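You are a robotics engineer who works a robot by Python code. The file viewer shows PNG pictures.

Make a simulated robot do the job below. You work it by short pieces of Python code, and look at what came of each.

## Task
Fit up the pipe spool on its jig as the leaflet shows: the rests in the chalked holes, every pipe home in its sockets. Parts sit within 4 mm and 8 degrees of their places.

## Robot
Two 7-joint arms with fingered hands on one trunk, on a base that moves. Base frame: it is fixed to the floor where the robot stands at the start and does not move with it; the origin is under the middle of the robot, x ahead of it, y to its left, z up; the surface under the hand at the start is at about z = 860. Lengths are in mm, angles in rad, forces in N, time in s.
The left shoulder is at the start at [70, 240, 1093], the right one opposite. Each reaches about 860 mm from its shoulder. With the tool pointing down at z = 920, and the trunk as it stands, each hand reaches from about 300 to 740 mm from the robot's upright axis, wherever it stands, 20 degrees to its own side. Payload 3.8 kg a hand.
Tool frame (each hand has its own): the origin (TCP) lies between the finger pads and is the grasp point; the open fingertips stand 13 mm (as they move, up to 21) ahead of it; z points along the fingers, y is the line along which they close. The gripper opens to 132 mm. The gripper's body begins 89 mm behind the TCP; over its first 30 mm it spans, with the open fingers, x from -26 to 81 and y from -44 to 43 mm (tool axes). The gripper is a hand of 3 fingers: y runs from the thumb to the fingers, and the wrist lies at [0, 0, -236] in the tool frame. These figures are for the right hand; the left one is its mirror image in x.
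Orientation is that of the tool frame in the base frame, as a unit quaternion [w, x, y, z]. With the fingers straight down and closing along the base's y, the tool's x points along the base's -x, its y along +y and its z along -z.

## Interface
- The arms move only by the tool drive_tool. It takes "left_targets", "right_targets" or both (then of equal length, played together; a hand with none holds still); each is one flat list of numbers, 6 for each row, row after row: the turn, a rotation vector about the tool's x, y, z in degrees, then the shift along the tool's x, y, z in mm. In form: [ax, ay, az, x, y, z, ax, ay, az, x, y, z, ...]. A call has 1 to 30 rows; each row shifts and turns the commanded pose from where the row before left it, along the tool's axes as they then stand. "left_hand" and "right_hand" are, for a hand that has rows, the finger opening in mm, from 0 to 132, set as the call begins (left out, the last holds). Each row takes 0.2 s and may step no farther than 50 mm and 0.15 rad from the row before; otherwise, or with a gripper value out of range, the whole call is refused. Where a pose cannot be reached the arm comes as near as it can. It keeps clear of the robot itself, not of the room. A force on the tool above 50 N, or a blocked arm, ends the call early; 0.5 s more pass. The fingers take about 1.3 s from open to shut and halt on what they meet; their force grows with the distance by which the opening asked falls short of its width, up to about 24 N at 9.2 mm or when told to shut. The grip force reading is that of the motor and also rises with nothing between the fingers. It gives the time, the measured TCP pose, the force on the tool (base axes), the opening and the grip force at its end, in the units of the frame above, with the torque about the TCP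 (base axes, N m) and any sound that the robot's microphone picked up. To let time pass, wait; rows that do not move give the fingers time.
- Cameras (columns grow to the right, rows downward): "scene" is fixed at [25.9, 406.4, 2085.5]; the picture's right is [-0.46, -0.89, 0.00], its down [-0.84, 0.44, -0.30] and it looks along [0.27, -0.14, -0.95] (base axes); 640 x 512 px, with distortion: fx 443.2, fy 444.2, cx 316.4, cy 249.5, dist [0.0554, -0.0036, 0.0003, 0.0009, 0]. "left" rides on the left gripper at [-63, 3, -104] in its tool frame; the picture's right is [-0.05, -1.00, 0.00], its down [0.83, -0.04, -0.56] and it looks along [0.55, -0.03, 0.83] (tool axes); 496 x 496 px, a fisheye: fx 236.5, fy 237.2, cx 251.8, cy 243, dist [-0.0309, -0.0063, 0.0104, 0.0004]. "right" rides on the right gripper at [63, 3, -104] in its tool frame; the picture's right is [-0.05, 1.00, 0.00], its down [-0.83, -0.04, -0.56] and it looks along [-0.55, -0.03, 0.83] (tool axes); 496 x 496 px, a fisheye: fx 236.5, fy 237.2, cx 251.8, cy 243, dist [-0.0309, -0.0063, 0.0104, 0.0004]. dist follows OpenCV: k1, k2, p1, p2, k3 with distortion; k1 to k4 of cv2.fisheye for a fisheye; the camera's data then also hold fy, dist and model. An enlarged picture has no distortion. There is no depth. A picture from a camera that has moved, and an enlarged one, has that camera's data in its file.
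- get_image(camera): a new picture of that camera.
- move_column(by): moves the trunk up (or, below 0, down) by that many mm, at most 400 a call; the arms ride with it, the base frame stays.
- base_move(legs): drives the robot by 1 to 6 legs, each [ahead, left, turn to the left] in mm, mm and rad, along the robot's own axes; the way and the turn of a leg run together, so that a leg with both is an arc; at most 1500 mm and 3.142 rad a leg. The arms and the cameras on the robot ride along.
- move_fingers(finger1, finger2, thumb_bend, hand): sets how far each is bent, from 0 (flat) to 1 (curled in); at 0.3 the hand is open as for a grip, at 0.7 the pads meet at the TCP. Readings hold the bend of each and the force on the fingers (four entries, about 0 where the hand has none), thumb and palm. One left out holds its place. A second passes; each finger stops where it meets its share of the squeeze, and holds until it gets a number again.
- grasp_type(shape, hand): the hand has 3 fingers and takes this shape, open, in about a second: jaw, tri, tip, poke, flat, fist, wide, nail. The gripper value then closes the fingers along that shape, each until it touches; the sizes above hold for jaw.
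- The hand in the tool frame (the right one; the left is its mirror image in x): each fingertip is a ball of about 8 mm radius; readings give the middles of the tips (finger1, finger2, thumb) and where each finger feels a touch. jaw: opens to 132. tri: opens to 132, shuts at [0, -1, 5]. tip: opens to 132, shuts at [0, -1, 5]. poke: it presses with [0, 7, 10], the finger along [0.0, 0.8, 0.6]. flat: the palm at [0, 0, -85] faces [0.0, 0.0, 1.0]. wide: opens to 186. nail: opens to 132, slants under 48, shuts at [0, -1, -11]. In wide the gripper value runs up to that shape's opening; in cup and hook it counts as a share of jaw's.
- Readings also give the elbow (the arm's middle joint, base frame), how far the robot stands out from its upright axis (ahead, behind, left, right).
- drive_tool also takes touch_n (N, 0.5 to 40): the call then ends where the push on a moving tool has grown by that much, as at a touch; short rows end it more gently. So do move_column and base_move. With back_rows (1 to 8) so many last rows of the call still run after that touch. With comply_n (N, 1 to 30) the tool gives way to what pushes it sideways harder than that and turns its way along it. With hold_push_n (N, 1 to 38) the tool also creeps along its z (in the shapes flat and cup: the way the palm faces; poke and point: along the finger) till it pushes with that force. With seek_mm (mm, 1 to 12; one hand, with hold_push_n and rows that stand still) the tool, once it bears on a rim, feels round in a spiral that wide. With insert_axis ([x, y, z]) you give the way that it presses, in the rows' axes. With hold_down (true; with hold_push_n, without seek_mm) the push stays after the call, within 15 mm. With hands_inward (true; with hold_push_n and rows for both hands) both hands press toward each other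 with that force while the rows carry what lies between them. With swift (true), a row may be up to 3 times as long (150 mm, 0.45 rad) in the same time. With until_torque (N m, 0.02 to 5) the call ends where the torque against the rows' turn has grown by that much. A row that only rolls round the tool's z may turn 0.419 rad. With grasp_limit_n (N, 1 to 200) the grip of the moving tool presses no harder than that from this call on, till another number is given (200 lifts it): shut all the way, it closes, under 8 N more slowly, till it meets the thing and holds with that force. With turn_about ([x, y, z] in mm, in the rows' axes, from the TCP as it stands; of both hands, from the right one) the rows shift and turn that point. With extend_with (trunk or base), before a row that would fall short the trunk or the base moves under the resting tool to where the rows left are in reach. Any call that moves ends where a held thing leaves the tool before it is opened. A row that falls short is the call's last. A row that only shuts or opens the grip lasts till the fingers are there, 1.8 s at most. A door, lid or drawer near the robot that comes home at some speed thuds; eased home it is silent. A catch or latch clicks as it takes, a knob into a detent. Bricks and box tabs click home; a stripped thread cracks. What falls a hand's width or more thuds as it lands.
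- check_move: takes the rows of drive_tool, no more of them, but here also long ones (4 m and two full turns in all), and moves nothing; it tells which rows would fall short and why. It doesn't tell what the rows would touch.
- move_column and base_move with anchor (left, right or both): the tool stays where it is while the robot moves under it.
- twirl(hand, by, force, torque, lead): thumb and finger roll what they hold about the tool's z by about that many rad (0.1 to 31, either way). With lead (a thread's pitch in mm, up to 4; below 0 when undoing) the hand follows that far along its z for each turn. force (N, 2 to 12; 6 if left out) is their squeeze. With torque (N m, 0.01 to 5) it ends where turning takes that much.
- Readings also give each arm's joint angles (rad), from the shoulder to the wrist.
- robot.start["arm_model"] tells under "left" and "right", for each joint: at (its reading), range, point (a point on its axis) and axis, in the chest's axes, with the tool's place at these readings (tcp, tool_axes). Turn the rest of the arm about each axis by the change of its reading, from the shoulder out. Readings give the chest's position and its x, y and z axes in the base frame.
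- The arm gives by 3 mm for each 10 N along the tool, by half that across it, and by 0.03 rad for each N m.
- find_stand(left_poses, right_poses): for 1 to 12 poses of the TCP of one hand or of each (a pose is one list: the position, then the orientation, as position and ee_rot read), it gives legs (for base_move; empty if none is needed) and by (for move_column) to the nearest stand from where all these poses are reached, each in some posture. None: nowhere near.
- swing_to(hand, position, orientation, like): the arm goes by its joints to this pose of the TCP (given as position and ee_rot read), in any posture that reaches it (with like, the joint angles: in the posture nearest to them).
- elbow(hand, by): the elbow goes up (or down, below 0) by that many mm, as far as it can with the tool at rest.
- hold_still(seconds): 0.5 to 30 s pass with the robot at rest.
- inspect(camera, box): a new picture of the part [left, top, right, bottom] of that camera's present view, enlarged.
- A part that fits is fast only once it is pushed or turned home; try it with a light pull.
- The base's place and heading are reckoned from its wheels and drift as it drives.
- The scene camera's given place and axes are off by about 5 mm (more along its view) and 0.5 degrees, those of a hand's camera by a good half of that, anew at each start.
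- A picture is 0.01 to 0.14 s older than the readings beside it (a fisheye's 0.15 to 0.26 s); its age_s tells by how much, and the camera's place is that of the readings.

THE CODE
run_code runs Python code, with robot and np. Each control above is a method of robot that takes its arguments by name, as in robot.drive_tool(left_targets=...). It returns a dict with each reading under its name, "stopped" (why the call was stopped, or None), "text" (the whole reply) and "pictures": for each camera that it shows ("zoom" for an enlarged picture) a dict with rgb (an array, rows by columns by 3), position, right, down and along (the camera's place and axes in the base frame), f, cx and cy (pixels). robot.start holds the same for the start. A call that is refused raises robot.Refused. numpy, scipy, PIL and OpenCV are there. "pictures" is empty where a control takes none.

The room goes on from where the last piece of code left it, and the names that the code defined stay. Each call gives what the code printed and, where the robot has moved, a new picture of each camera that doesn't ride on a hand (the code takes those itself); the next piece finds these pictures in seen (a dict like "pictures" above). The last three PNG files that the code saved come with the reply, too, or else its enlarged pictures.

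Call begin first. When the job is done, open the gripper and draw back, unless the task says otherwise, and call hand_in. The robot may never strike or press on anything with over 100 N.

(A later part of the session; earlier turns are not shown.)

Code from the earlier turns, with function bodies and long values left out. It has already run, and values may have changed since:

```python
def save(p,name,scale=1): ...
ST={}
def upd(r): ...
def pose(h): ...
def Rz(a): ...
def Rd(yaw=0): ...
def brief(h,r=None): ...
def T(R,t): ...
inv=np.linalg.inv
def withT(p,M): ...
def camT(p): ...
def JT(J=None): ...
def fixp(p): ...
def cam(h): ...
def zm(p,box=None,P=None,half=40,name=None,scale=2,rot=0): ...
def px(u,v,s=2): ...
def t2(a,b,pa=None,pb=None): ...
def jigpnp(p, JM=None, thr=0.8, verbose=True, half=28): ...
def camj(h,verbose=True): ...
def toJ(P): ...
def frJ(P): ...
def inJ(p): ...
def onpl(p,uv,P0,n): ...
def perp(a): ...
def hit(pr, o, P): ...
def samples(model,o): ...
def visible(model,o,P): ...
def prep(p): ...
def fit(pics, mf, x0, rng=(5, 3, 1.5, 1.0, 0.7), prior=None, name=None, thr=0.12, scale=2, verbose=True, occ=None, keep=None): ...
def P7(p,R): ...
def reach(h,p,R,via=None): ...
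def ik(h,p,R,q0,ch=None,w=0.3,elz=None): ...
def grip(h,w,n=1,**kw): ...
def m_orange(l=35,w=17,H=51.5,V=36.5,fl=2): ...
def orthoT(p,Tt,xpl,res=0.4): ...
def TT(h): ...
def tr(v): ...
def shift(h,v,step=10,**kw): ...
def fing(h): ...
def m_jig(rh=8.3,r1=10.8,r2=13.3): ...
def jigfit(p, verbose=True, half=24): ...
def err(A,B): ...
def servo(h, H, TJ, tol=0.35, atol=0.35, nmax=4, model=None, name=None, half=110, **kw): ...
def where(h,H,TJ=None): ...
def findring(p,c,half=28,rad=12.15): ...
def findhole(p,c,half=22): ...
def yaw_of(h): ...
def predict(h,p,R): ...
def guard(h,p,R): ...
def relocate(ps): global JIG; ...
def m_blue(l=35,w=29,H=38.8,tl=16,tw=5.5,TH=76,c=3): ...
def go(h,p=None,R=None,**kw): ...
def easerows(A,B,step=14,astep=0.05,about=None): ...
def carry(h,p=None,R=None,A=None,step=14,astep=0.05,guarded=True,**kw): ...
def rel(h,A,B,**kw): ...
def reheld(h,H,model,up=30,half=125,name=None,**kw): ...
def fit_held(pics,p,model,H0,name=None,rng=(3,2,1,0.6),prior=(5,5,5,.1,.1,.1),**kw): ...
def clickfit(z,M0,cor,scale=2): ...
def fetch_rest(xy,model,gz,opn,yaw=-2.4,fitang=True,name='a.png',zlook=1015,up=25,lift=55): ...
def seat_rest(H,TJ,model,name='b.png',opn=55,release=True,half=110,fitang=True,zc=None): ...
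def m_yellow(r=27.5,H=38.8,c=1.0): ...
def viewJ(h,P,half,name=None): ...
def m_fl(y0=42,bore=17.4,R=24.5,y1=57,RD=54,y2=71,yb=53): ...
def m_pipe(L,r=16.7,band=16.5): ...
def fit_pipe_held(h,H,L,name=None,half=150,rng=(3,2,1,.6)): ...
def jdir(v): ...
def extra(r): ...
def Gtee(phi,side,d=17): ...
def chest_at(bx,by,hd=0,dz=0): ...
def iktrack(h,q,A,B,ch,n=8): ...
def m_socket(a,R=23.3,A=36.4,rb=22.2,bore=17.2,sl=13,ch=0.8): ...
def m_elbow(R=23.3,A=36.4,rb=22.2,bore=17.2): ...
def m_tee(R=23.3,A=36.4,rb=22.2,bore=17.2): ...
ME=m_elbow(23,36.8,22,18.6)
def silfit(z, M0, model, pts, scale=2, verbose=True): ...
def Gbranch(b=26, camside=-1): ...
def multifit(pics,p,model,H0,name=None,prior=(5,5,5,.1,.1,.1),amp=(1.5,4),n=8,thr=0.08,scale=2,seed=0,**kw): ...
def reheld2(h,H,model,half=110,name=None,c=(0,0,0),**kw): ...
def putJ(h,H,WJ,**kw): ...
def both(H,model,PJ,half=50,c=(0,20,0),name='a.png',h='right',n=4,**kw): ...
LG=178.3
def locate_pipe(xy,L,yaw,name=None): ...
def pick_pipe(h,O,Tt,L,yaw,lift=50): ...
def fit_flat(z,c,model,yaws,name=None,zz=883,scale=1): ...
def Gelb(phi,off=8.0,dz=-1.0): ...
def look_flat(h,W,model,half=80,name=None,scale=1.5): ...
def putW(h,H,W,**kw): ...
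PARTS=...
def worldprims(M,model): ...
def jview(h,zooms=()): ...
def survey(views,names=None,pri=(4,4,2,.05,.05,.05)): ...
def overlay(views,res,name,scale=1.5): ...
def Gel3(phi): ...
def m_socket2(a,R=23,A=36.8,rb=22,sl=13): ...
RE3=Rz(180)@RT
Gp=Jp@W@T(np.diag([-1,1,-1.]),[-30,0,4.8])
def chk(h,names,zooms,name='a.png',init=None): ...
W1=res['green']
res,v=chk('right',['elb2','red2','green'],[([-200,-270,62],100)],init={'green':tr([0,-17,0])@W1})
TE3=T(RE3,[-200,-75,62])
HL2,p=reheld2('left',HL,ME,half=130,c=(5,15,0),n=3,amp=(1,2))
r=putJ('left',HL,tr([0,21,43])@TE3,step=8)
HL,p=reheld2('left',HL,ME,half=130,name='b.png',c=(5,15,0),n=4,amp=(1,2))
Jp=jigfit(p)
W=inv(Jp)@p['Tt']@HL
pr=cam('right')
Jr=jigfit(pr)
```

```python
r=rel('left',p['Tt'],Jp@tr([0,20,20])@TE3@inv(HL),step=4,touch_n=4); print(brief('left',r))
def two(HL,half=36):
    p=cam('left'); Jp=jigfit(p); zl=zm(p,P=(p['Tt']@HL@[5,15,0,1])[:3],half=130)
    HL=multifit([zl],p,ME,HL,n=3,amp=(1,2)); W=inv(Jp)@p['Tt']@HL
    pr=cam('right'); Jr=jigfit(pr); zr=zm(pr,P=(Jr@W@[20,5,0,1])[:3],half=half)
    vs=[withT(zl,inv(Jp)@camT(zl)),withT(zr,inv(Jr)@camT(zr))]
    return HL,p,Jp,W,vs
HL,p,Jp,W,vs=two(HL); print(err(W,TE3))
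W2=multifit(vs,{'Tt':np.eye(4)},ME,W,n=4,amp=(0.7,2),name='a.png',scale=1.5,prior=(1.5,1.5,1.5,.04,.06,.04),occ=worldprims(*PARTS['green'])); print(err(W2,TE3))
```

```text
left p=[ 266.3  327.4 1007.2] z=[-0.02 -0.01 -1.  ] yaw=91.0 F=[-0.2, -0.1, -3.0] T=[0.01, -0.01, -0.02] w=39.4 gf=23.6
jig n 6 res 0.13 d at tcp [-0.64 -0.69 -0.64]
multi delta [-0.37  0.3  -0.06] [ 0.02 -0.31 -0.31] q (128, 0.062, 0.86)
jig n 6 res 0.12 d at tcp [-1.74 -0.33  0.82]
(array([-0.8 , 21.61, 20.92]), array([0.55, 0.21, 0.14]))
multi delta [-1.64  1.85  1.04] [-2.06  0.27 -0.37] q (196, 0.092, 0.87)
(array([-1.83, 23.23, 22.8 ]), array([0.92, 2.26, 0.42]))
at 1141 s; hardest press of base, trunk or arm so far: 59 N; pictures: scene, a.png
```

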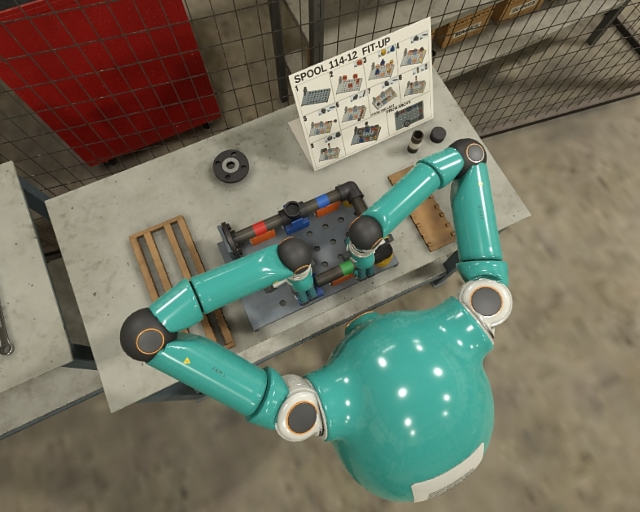

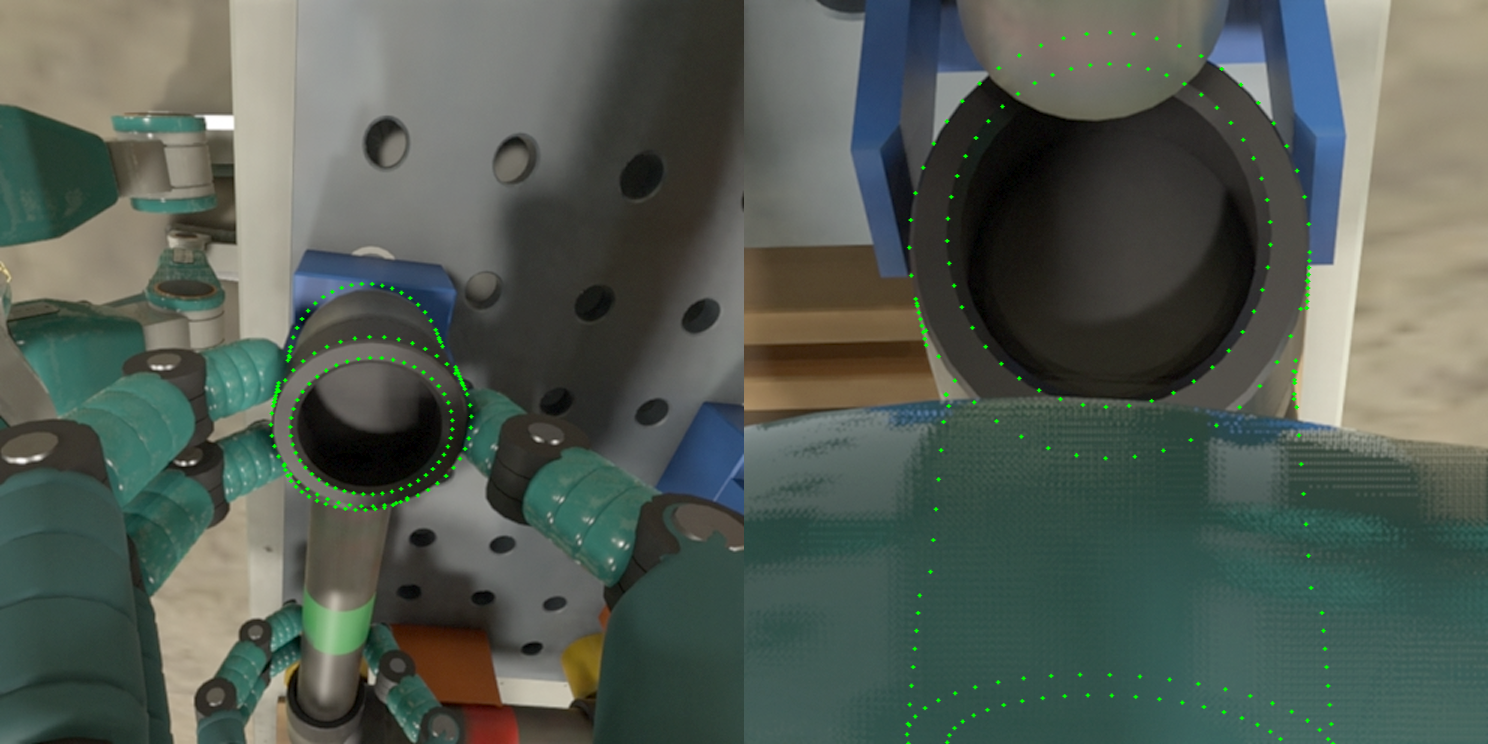

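```python
r=shift('left',jdir([1.3,-1.5,0]),step=1)
r=shift('left',[0,0,-23],step=1.5,touch_n=3); print(brief('left',r))
HL,p,Jp,W,vs=two(HL); print(err(W,TE3),ST['left_mean force'],ST['left_wrist_torque'])
W2=multifit(vs,{'Tt':np.eye(4)},ME,W,n=3,amp=(0.7,2),name='a.png',scale=1.5,prior=(1.5,1.5,1.5,.04,.06,.04),occ=worldprims(*PARTS['green'])); print(err(W2,TE3))
```

```text
left p=[268.3 323.9 984.6] z=[-0.01 -0.01 -1.  ] yaw=91.0 F=[-0.3, 1.0, -2.9] T=[0.02, -0.01, 0.04] w=39.4 gf=23.7
jig n 6 res 0.1 d at tcp [-0.6   0.18 -1.23]
multi delta [ 0.25 -0.07  0.01] [0.05 0.36 0.54] q (126, 0.076, 0.82)
jig n 6 res 0.09 d at tcp [-1.82 -0.32  0.75]
(array([ 1.11, 18.4 , -1.8 ]), array([-0.04,  0.05,  0.46])) [0.12, 0.71, -2.3] [0.02, -0.05, 0.03]
multi delta [ 0.32 -0.28 -0.2 ] [0.21 1.87 0.27] q (218, 0.096, 0.83)
(array([ 1.32, 18.08, -2.08]), array([-0.31, -0.16,  2.33]))
at 1146 s; hardest press of base, trunk or arm so far: 59 N; pictures: scene, a.png
```

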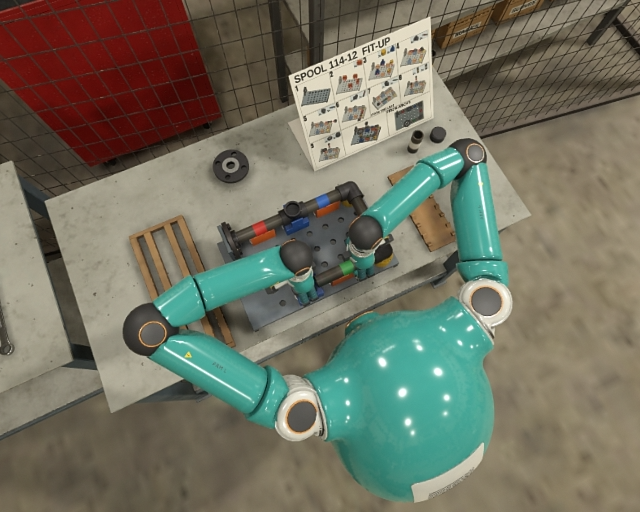

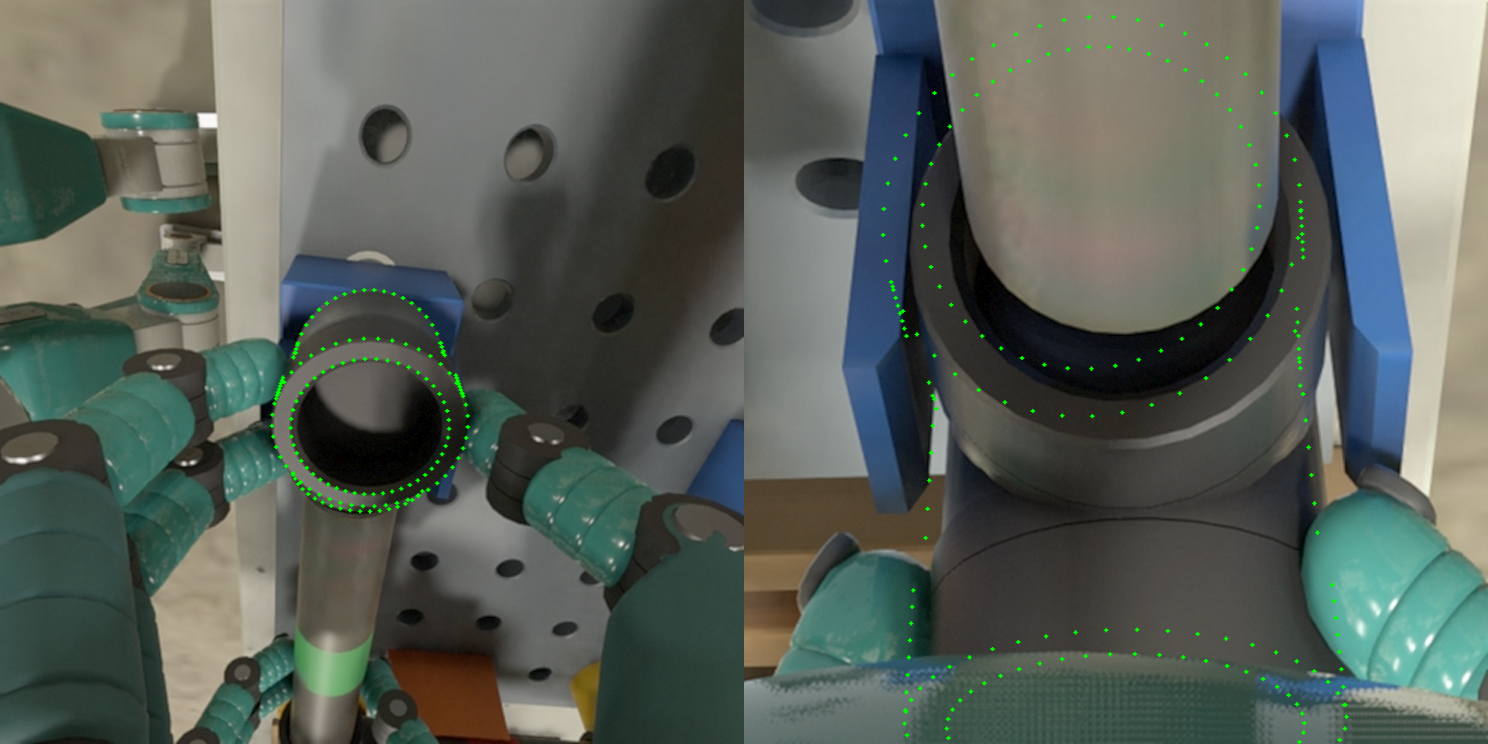

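```python
r=shift('left',jdir([-0.5,0,0.7]),step=1)
r=shift('left',jdir([0,-21,0]),step=1.2,touch_n=6); print(brief('left',r)); print(brief('right'))
HL,p,Jp,W,vs=two(HL,50); print(err(W,TE3),ST['left_mean force'],ST['left_wrist_torque'],ST['right_mean force'])
PARTS['elb3']=(TE3,ME)
overlay(vs,{'elb3':W,'green':PARTS['green'][0]},'b.png')
res,v=chk('right',['elb2','red2','green'],[([-200,-270,62],100)]); print(res['green'][:3,3],ST['right_mean force'])
```

```text
left p=[265.8 302.9 985.8] z=[-0.01 -0.01 -1.  ] yaw=91.0 F=[0.3, 2.4, -2.2] T=[0.0, -0.04, -0.02] w=39.1 gf=24.3
right p=[259.1 164.6 957.5] z=[-0.   -0.01 -1.  ] yaw=87.6 F=[-0.6, 1.7, 0.0] T=[-0.04, 0.0, -0.01] w=28.4 gf=24.0
jig n 5 res 0.11 d at tcp [-0.86 -0.29 -1.37]
multi delta [-0.55 -0.05 -0.13] [ 0.14  0.17 -0.22] q (126, 0.075, 0.88)
jig n 6 res 0.06 d at tcp [-1.91 -0.64  1.06]
(array([ 0.14, -2.2 , -1.29]), array([ 0.17, -0.01,  0.74])) [0.97, 2.1, -2.51] [0.04, -0.08, -0.01] [-0.61, 1.16, -0.02]
jig n 6 res 0.05 d at tcp [-1.89 -0.68  1.01]
elb2 [-1.47 -1.88  0.77] [ 0.67 -0.61  0.36] (237, 0.145, 0.86)
red2 [-2.02  0.08  2.37] [-0.    1.77 -0.15] (89, 0.155, 0.74)
green [-1.17 -0.48 -0.21] [-0.36  0.    0.4 ] (92, 0.115, 0.79)
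[-201.17 -187.98   61.79] [-0.51, 1.23, 0.38]
at 1152 s; hardest press of base, trunk or arm so far: 59 N; pictures: scene, b.png, a.png
```

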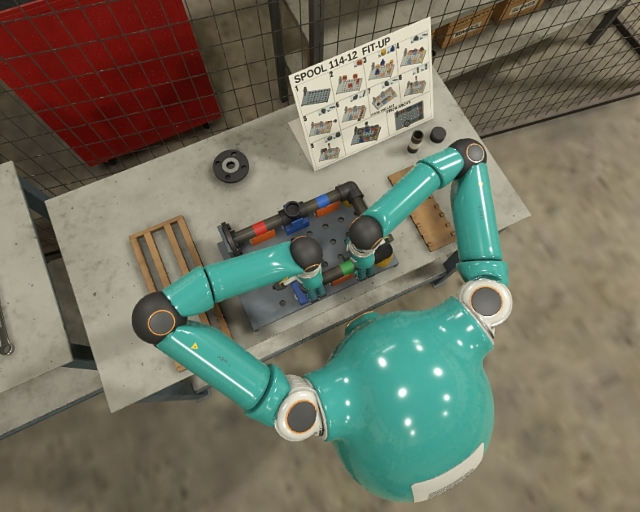

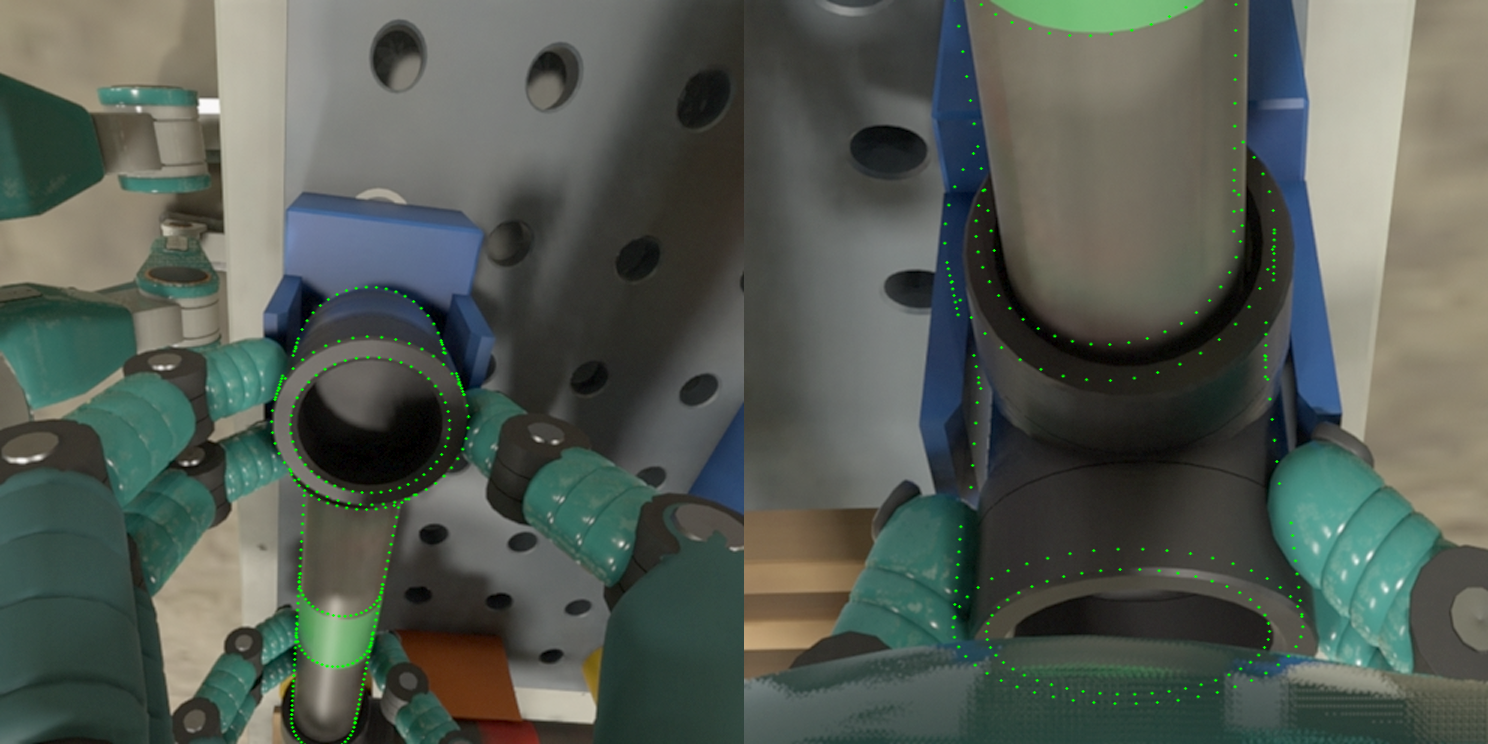

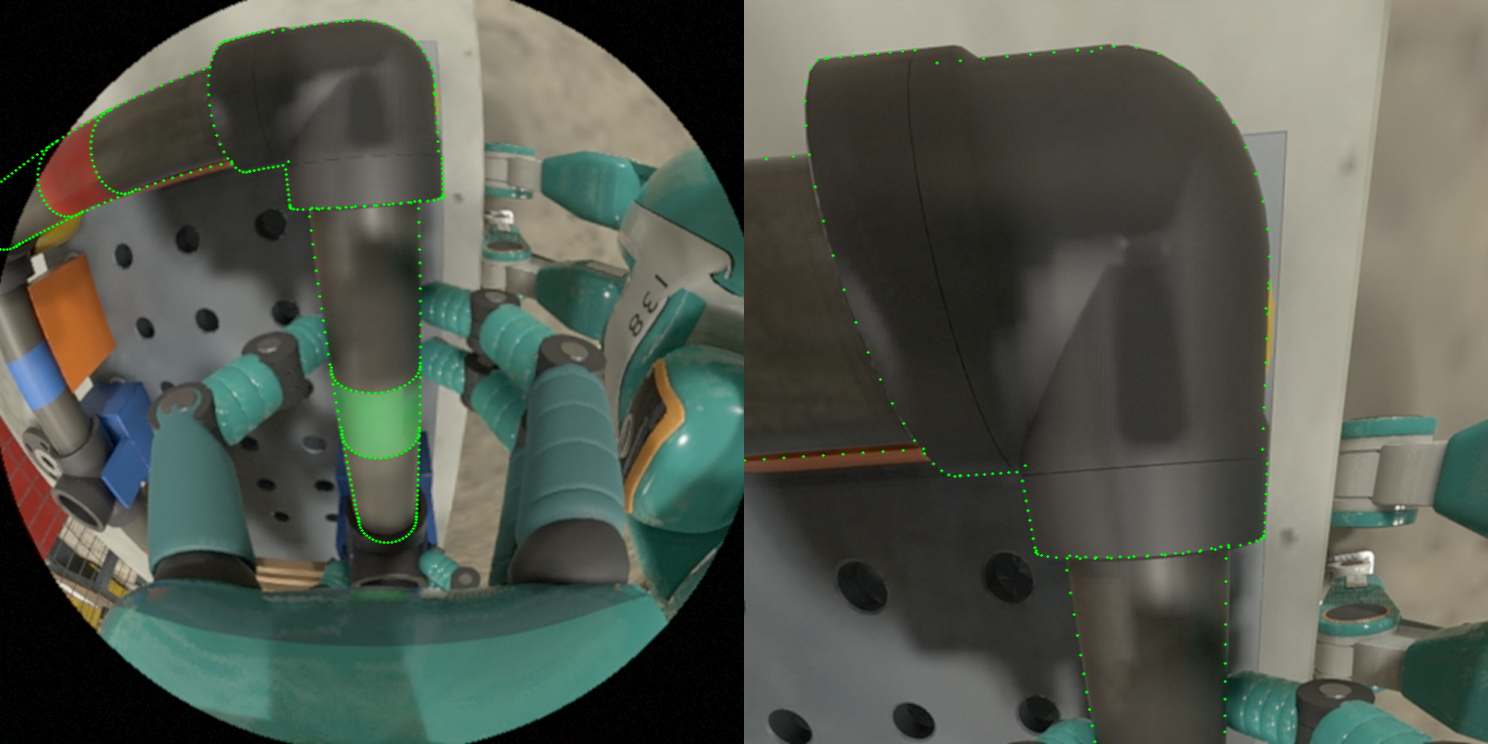

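```python
p0=pose('left')[0].copy()
r=shift('left',jdir([0,-2.5,0]),step=0.6,touch_n=4); upd(robot.hold_still(seconds=0.6)); print(pose('left')[0]-p0,ST['left_mean force'],ST['right_mean force'],pose('right')[0],r['stopped'])
d=pose('left')[0]-p0
r=shift('left',jdir([0,abs(d[1])+0.3,0]),step=0.6); upd(robot.hold_still(seconds=0.6)); print(pose('left')[0]-p0,ST['left_mean force'],ST['right_mean force'],pose('right')[0])
grip('right',34,2); grip('right',60,2)
r=shift('right',[0,0,40],step=8,touch_n=5)
r=go('right',[290,90,1040],Rd(95),step=15); print(brief('right',r),ST['right_joint angles'])
res,v=chk('right',['elb2','red2','green','elb1'],[([-200,-290,62],70),([-100,-300,62],70)])
```

```text
[-1.5 -0.9 -0.6] [0.37, 5.65, -1.45] [-0.09, -1.45, 0.0] [259.4 163.6 959. ] None
[-1.5 -0.8 -0.6] [1.29, 4.0, -2.35] [-0.61, -1.27, -0.21] [259.4 163.6 959. ]
right p=[ 290.1   90.5 1040.1] z=[-0.01  0.   -1.  ] yaw=95.1 F=[-0.2, -0.6, 0.8] T=[-0.03, 0.01, 0.0] w=59.8 gf=0.1 [2.047, 1.203, -0.951, 2.218, 2.066, -1.784, -1.655]
jig n 6 res 0.07 d at tcp [-0.47 -1.77  0.45]
elb2 [-0.2  -2.38 -0.34] [0.77 0.1  0.8 ] (259, 0.255, 0.52)
red2 [ 0.43 -0.61 -0.58] [0.   1.29 0.87] (240, 0.217, 0.62)
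green [-0.4   0.18 -2.65] [ 0.6  -0.   -0.13] (127, 0.211, 0.59)
elb1 [ 2.95  1.12 -3.23] [ 0.36 -0.95  1.21] (209, 0.226, 0.57)
at 1162 s; hardest press of base, trunk or arm so far: 59 N; pictures: scene
```

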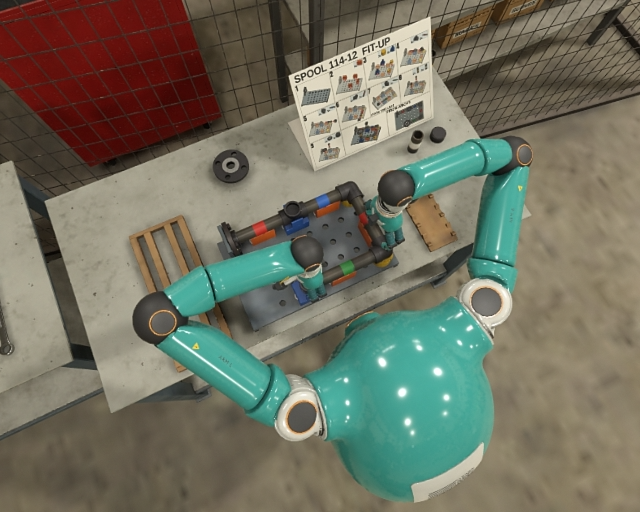

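```python
r=shift('left',jdir([0,1.2,0]),step=0.6); upd(robot.hold_still(seconds=0.6)); print(ST['left_mean force'],ST['left_wrist_torque'])
for w in (38,44,50,66): grip('left',w,2)
r=shift('left',[0,0,60],step=8,touch_n=5)
res,v=chk('left',['elb3','green','elb2'],[([-200,-85,72],75),([-200,-290,62],45)])
```

```text
[2.09, 0.16, -3.77] [0.0, -0.06, 0.06]
jig n 7 res 0.06 d at tcp [ 0.07  1.09 -0.27]
elb3 [ 0.39 -2.74 -2.02] [-0.17 -0.12 -0.57] (330, 0.198, 0.67)
green [ 0.94 -3.45 -1.21] [-0.2  -0.    0.13] (183, 0.17, 0.59)
elb2 [ 1.64 -5.23 -1.1 ] [-1.91 -0.45  1.34] (287, 0.295, 0.51)
at 1170 s; hardest press of base, trunk or arm so far: 59 N; pictures: scene
```

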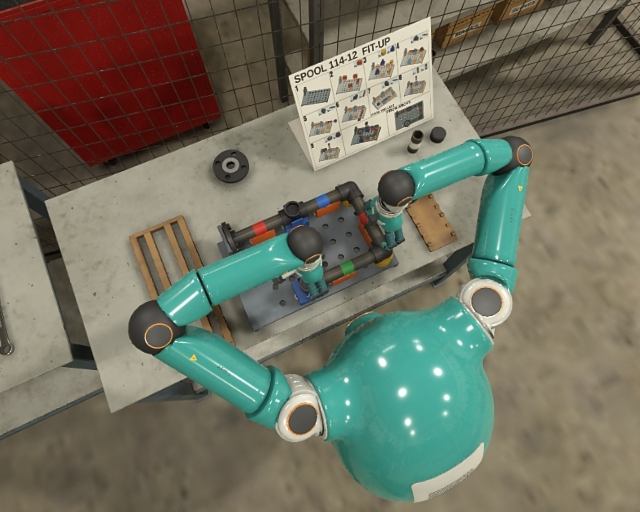

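```python
vl=jview('left',[([-200,-85,72],75),([-200,-187,62],55)])
vr=jview('right',[([-200,-290,62],70),([-200,-187,62],45),([-200,-80,72],30)])
res=survey(vl+vr,['elb3','green','elb2','red2'],pri=(4,4,1,.03,.03,.03))
overlay([vl[1],vr[1]],res,'a.png',scale=1.5); overlay([vl[2],vr[2]],res,'b.png',scale=1.5)
```

```text
jig n 7 res 0.06 d at tcp [ 0.11  1.07 -0.3 ]
jig n 6 res 0.14 d at tcp [-0.21 -0.99  0.02]
elb3 [-0.53 -1.49  0.38] [ 0.68  0.81 -0.85] (745, 0.322, 0.48)
green [ 0.67 -2.41  0.13] [-0.24  0.   -0.06] (450, 0.27, 0.54)
elb2 [ 0.31 -2.25 -0.5 ] [-0.21 -1.13 -0.15] (462, 0.352, 0.4)
red2 [ 0.77 -1.02 -0.18] [-0.    0.47  0.2 ] (259, 0.346, 0.48)
at 1171 s; hardest press of base, trunk or arm so far: 59 N; pictures: scene, a.png, b.png
```

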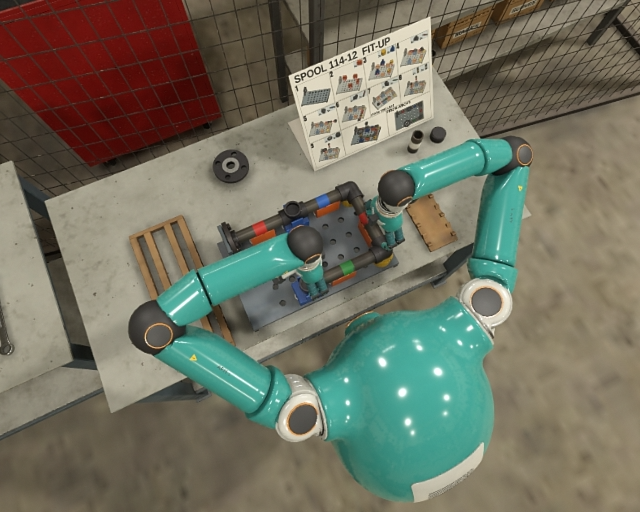

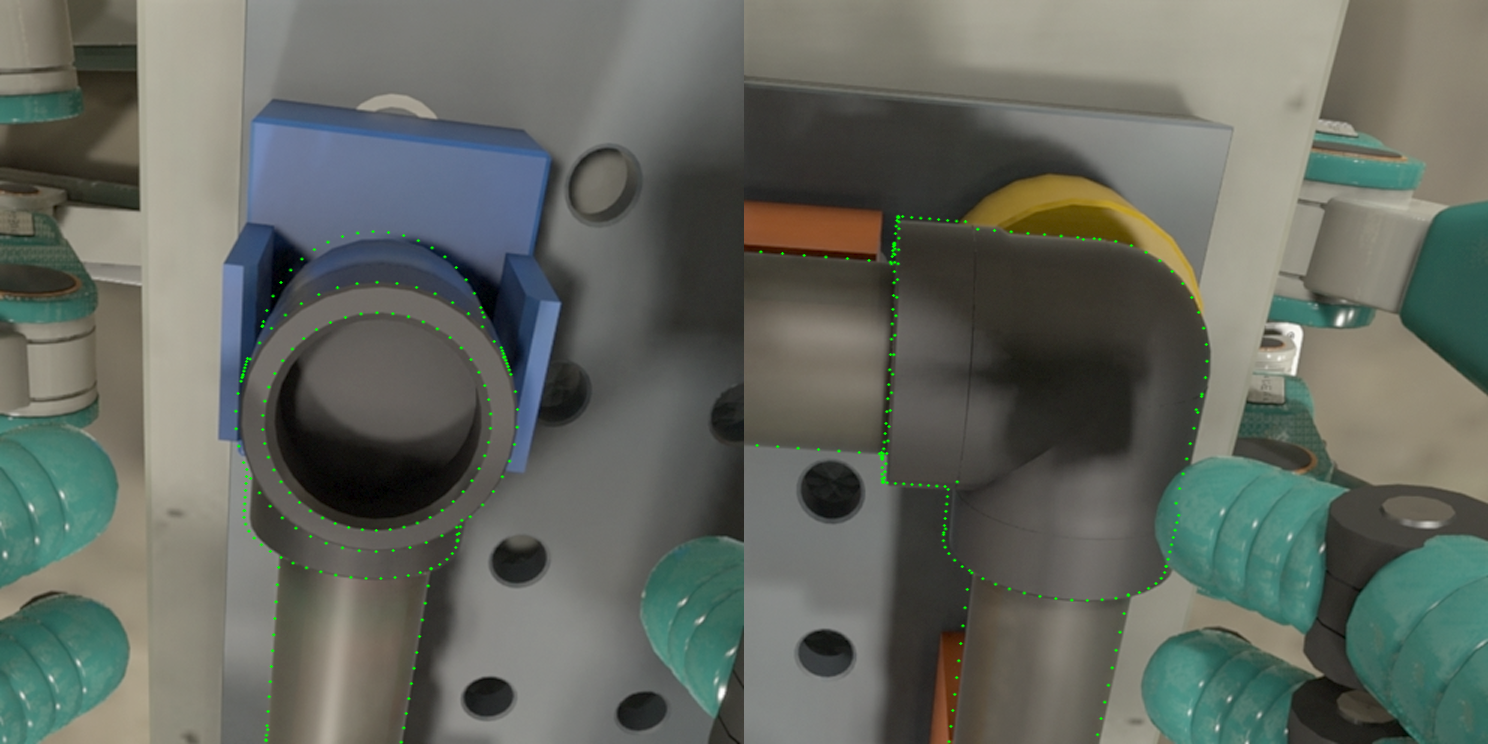

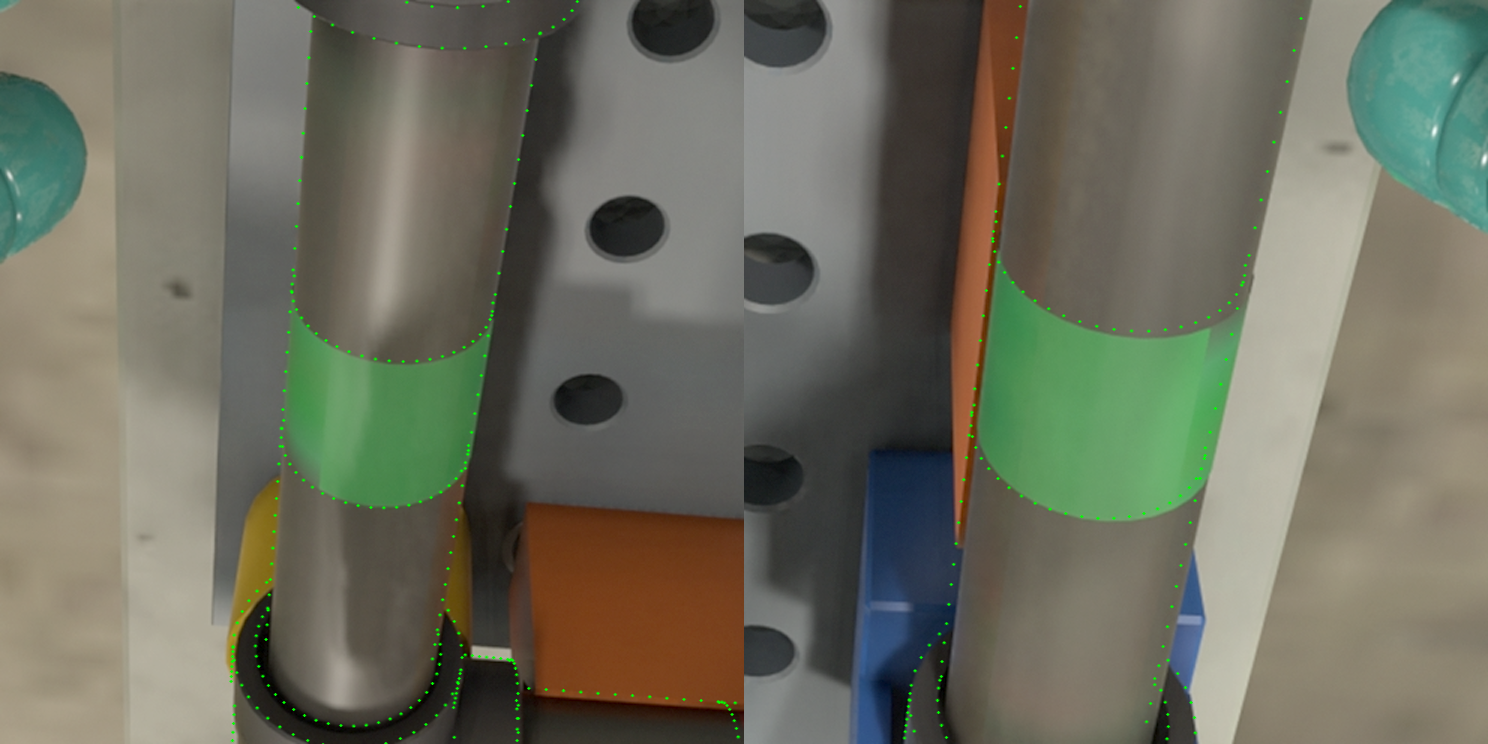

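```python
r=go('left',[300,420,1080],Rd(30),step=20)
E2=T(np.eye(3),res['elb2'][:3,3]*[1,1,0]+[0,0,62])
G=JT()@E2@Gelb(20); Gu=G@tr([0,0,-55]); print(G.round(2)); print(predict('right',Gu[:3,3],Gu[:3,:3])[-1], ik('right',G[:3,3],G[:3,:3],np.array(ST['right_joint angles'])))
r=go('right',Gu[:3,3],Gu[:3,:3],hand=72,step=15); print(brief('right',r),ST['right_joint angles'],ST['right_elbow'])
p=cam('right'); Jp=jigfit(p); z=zm(p,P=(Jp@E2)[:3,3],half=110); save(p,'r.png',1.5)
q=withT(z,inv(Jp)@camT(z)); rs=survey([q],['elb2'],pri=(4,4,.7,.02,.02,.02)); overlay([q],rs,'a.png')
```

```text
[[  0.64  -0.73  -0.23 263.03]
 [ -0.69  -0.68   0.25  83.2 ]
 [ -0.34   0.    -0.94 957.53]
 [  0.     0.     0.     1.  ]]
(array([ 1.67,  1.37, -0.75,  2.2 ,  2.18, -1.65, -2.54]), 0.0007988863981062175, array([ 226.08, -256.01, 1143.48])) (array([ 1.61,  1.35, -0.84,  2.3 ,  2.07, -1.52, -2.51]), 0.0008402742751694605, array([ 227.85, -256.49, 1127.29]))
right p=[ 274.7   69.7 1008.5] z=[-0.23  0.25 -0.94] yaw=132.3 F=[-0.7, 0.1, 0.2] T=[0.04, -0.03, 0.0] w=71.1 gf=0.0 [1.689, 1.374, -0.771, 2.21, 2.185, -1.632, -2.536] [225.2, -257.1, 1148.0]
jig n 8 res 0.06 d at tcp [-0.14 -0.9   1.53]
elb2 [-0.49 -3.34  1.02] [-1.    0.31  1.67] (125, 0.11, 0.78)
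at 1175 s; hardest press of base, trunk or arm so far: 59 N; pictures: scene, r.png, a.png
```

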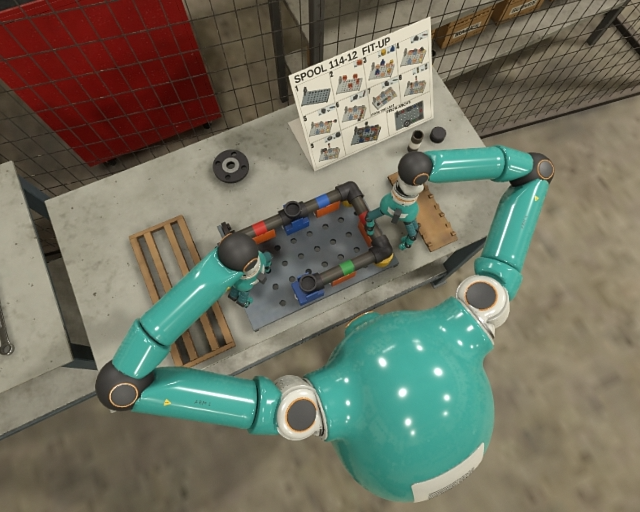

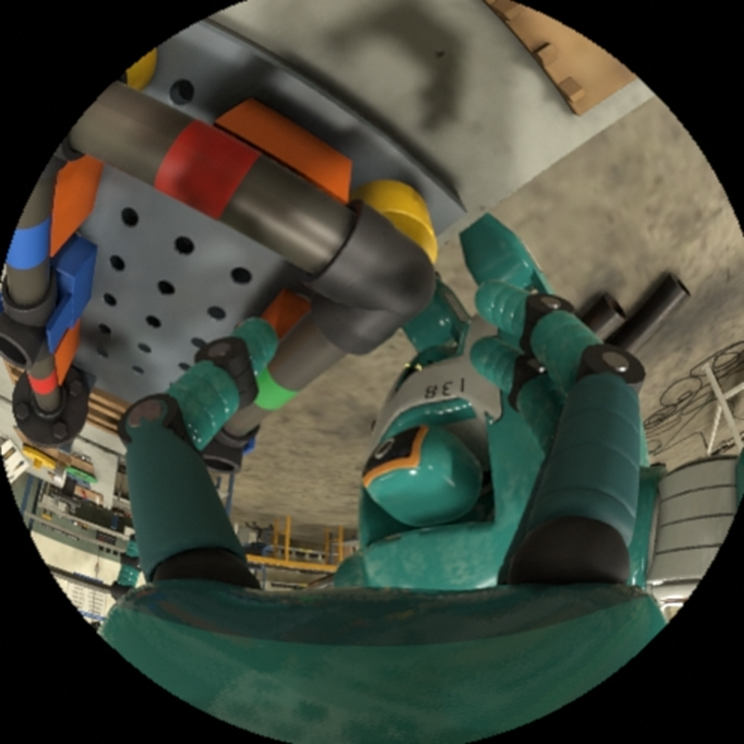

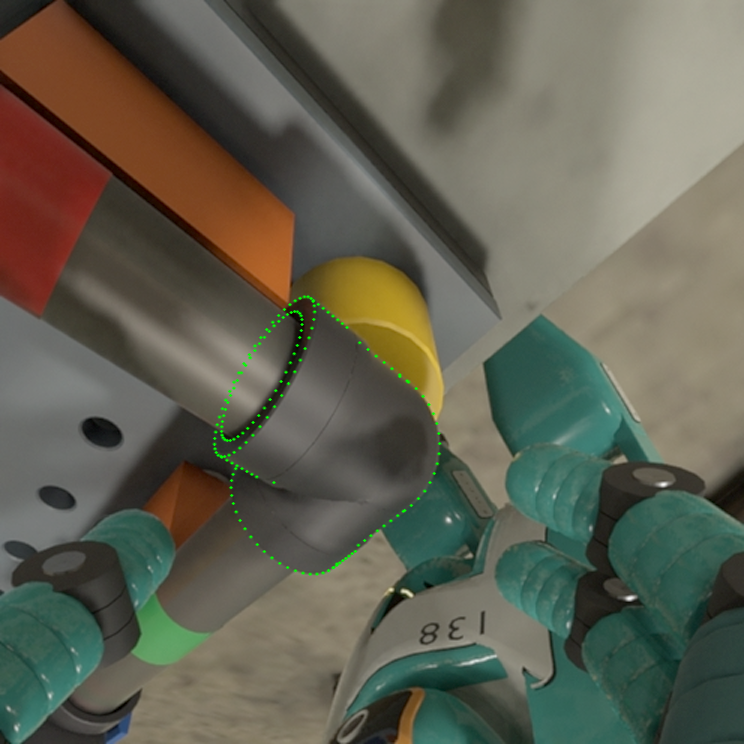

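```python
E2=T(np.eye(3),[-200.2,-302.7,62]); G=Jp@E2@Gelb(20)
r=rel('right',p['Tt'],G@tr([0,0,-12]),step=6,touch_n=4); print(brief('right',r))
p=cam('right'); Jp=jigfit(p); r=rel('right',p['Tt'],Jp@E2@Gelb(20),step=3,touch_n=4); print(brief('right',r))
if not r['stopped']:
    grip('right',0,2,grasp_limit_n=14); print(fing('right'),ST['right_mean force'])
    def e2():
        p=cam('right'); Jp=jigfit(p); z=zm(p,P=(Jp@E2)[:3,3],half=130); q=withT(z,inv(Jp)@camT(z)); vl=jview('left',[([-200,-85,72],45),([-200,-187,62],40)])
        rs=survey([q]+vl,['elb2','green','elb3'],pri=(4,4,.7,.02,.02,.02)); overlay([q,vl[1]],rs,'a.png'); print(pose('right')[0],ST['right_mean force']); return rs
    rs=e2()
```

```text
right p=[266.5  80.3 968.4] z=[-0.24  0.25 -0.94] yaw=133.5 F=[-0.1, 0.4, -0.3] T=[0.01, 0.0, 0.0] w=71.1 gf=0.1
jig n 9 res 0.08 d at tcp [-0.23 -1.29  1.08]
right p=[261.5  85.1 956.5] z=[-0.23  0.25 -0.94] yaw=132.6 F=[-0.5, 0.1, 0.9] T=[0.01, -0.02, -0.01] w=71.1 gf=0.1
w=49.7 gf=13.9 ff=[5.6, 5.4, 0.0, 0.0, 12.2, 0.0] tips=[[12.0, 34.9, 4.4], [-11.6, 31.0, 5.7], [0.3, -34.7, 3.8]] [0.16, -0.2, -0.09]
jig n 5 res 0.05 d at tcp [-0.14 -2.62  1.26]
jig n 17 res 0.1 d at tcp [1.02 0.41 0.53]
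elb2 [-0.29 -4.51  1.92] [-1.31  0.81  2.11] (112, 0.129, 0.74)
green [-1.13 -1.68  0.64] [-0.16  0.    0.33] (96, 0.141, 0.79)
elb3 [-2.74 -7.02 -7.22] [-3.74  0.4   1.64] (217, 0.276, 0.53)
[261.8  85.5 956.2] [0.85, 1.2, 0.04]
at 1182 s; hardest press of base, trunk or arm so far: 59 N; pictures: scene, a.png
```

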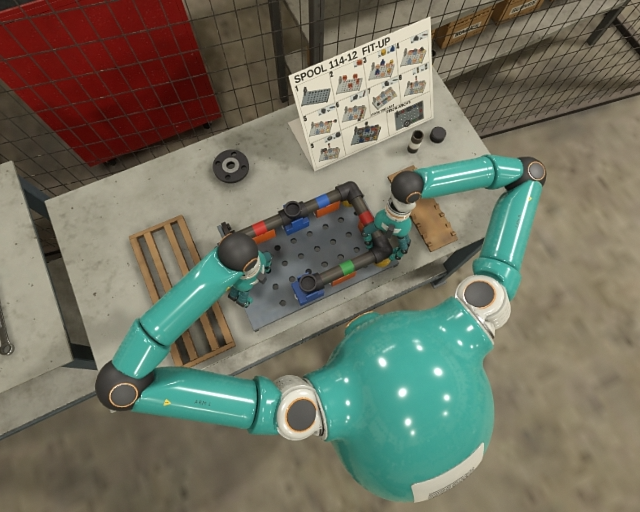

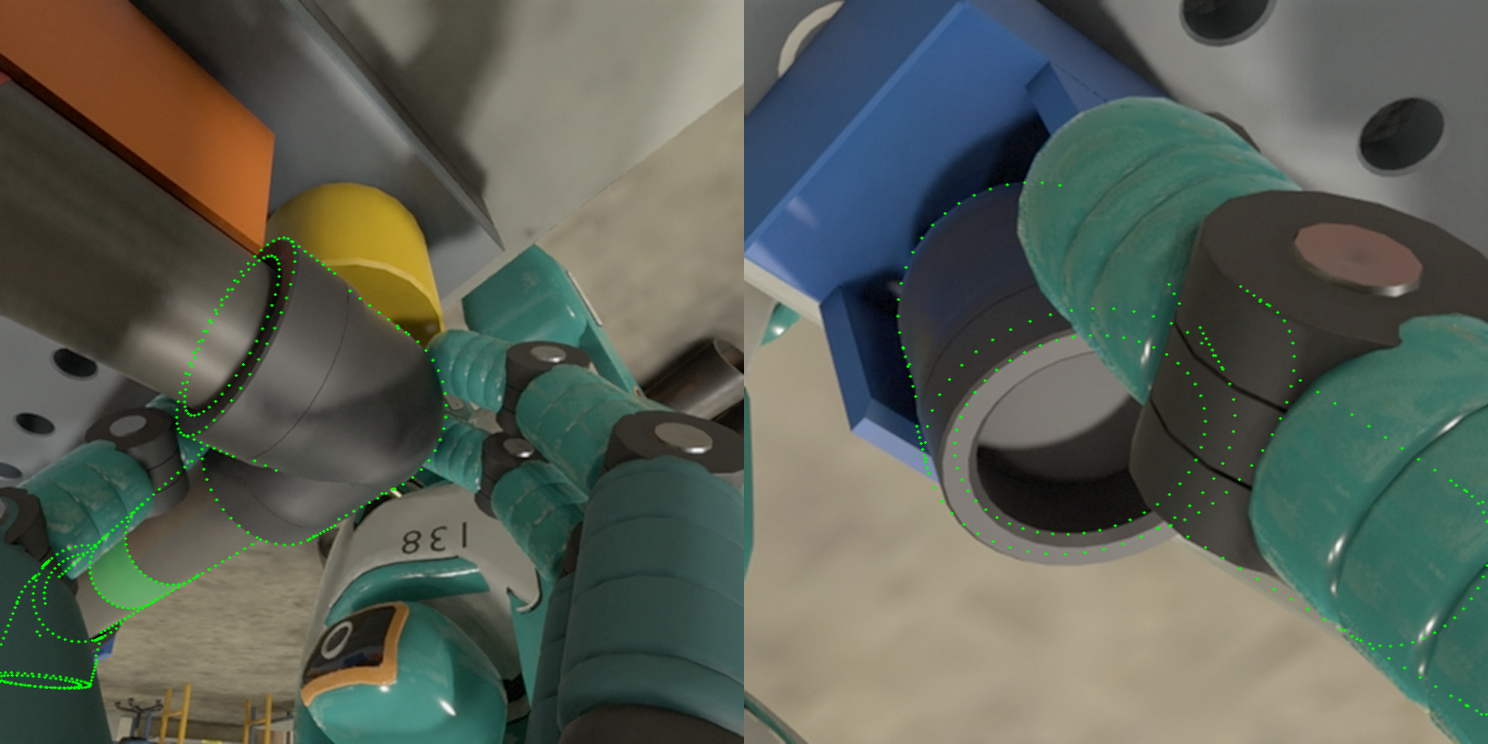

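```python
r=go('left',frJ([-195,-95,165]),Rd(87.8),hand=100,step=20); print(brief('left',r))
def e3(name='a.png'):
    vl=jview('left',[([-200,-85,72],70),([-200,-187,62],55)])
    rs=survey(vl,['green','elb3'],pri=(4,4,.3,.02,.02,.02)); return rs,vl
rs,vl=e3()
p0=pose('right')[0].copy()
r=shift('right',jdir([0.3,3.0,0]),step=0.6,touch_n=8); upd(robot.hold_still(seconds=0.5)); print(pose('right')[0]-p0,ST['right_mean force'],r['stopped'])
rs,vl=e3(); overlay(vl[1:],rs,'a.png')
```

```text
left p=[ 269.   286.2 1057.8] z=[-0.  0. -1.] yaw=88.1 F=[0.3, 0.7, 0.2] T=[0.01, 0.02, 0.02] w=98.4 gf=0.1
jig n 10 res 0.1 d at tcp [-0.51 -0.2   0.65]
green [ 0.85 -2.85 -0.01] [ 0.38 -0.   -0.01] (242, 0.188, 0.65)
elb3 [ 0.48 -2.45 -0.39] [-0.1  -0.09 -0.49] (333, 0.181, 0.68)
[0.9 1.4 0.2] [-1.41, -2.83, 2.56] None
jig n 10 res 0.1 d at tcp [-0.6  -0.34  0.49]
green [ 0.88 -1.92  0.09] [0.32 0.   0.09] (231, 0.125, 0.71)
elb3 [ 0.27 -2.09 -0.82] [-0.03 -0.05  0.29] (327, 0.189, 0.66)
at 1187 s; hardest press of base, trunk or arm so far: 59 N; pictures: scene, a.png
```

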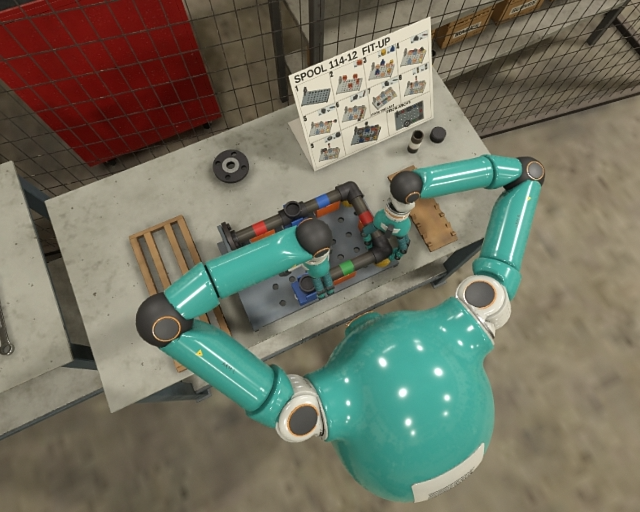

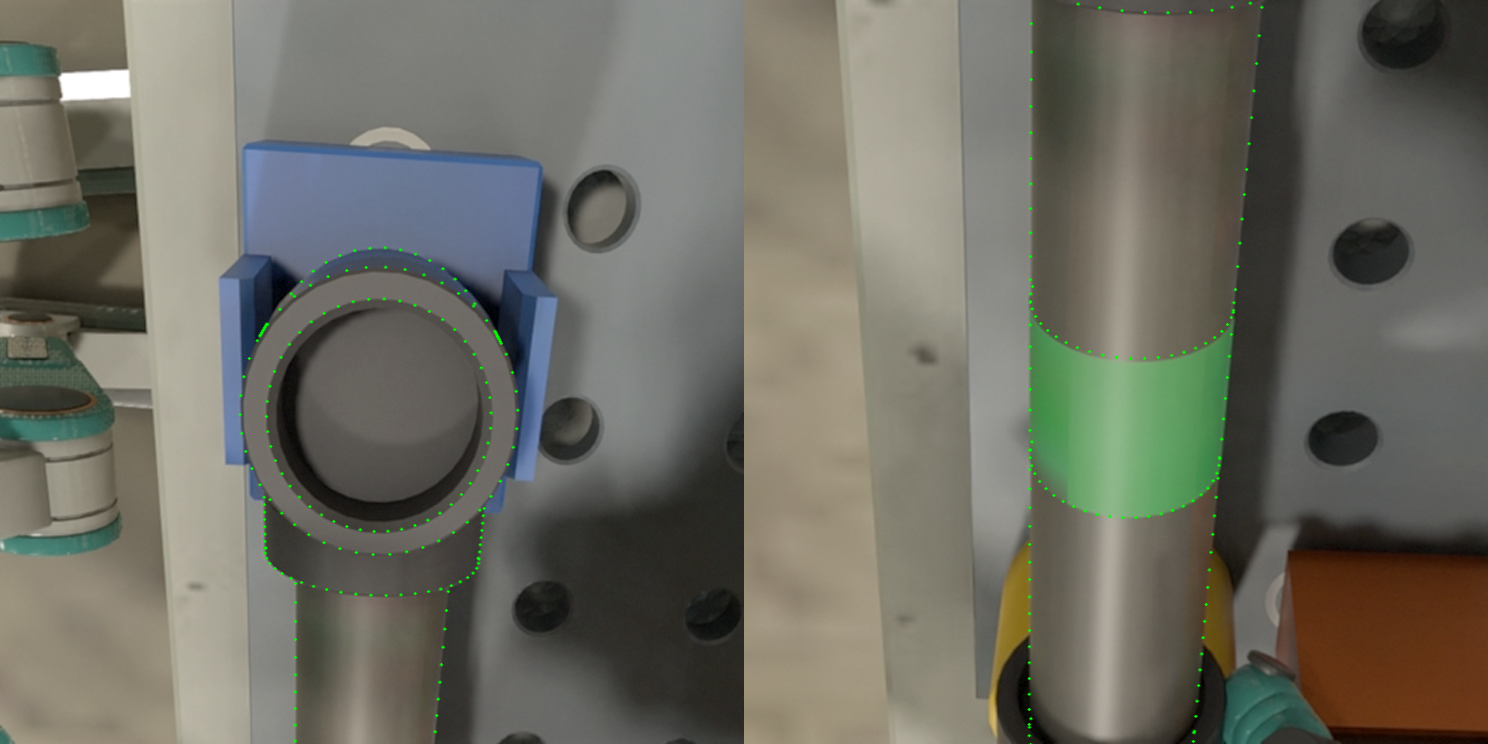

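```python
p0=pose('right')[0].copy()
r=shift('right',jdir([0,2.4,0]),step=0.6,touch_n=7); upd(robot.hold_still(seconds=0.5)); print(pose('right')[0]-p0,ST['right_mean force'],r['stopped'])
rs,vl=e3(); overlay(vl[1:],rs,'a.png')
```

```text
[ 1.7  2.3 -1.3] [-0.54, -4.22, 0.12] None
jig n 10 res 0.08 d at tcp [-0.32 -0.42  0.02]
green [ 0.94 -0.96 -0.03] [ 0.28 -0.    0.19] (237, 0.181, 0.65)
elb3 [ 0.37 -1.04 -0.87] [-0.16 -0.19  0.12] (321, 0.178, 0.66)
at 1190 s; hardest press of base, trunk or arm so far: 59 N; pictures: scene, a.png
```

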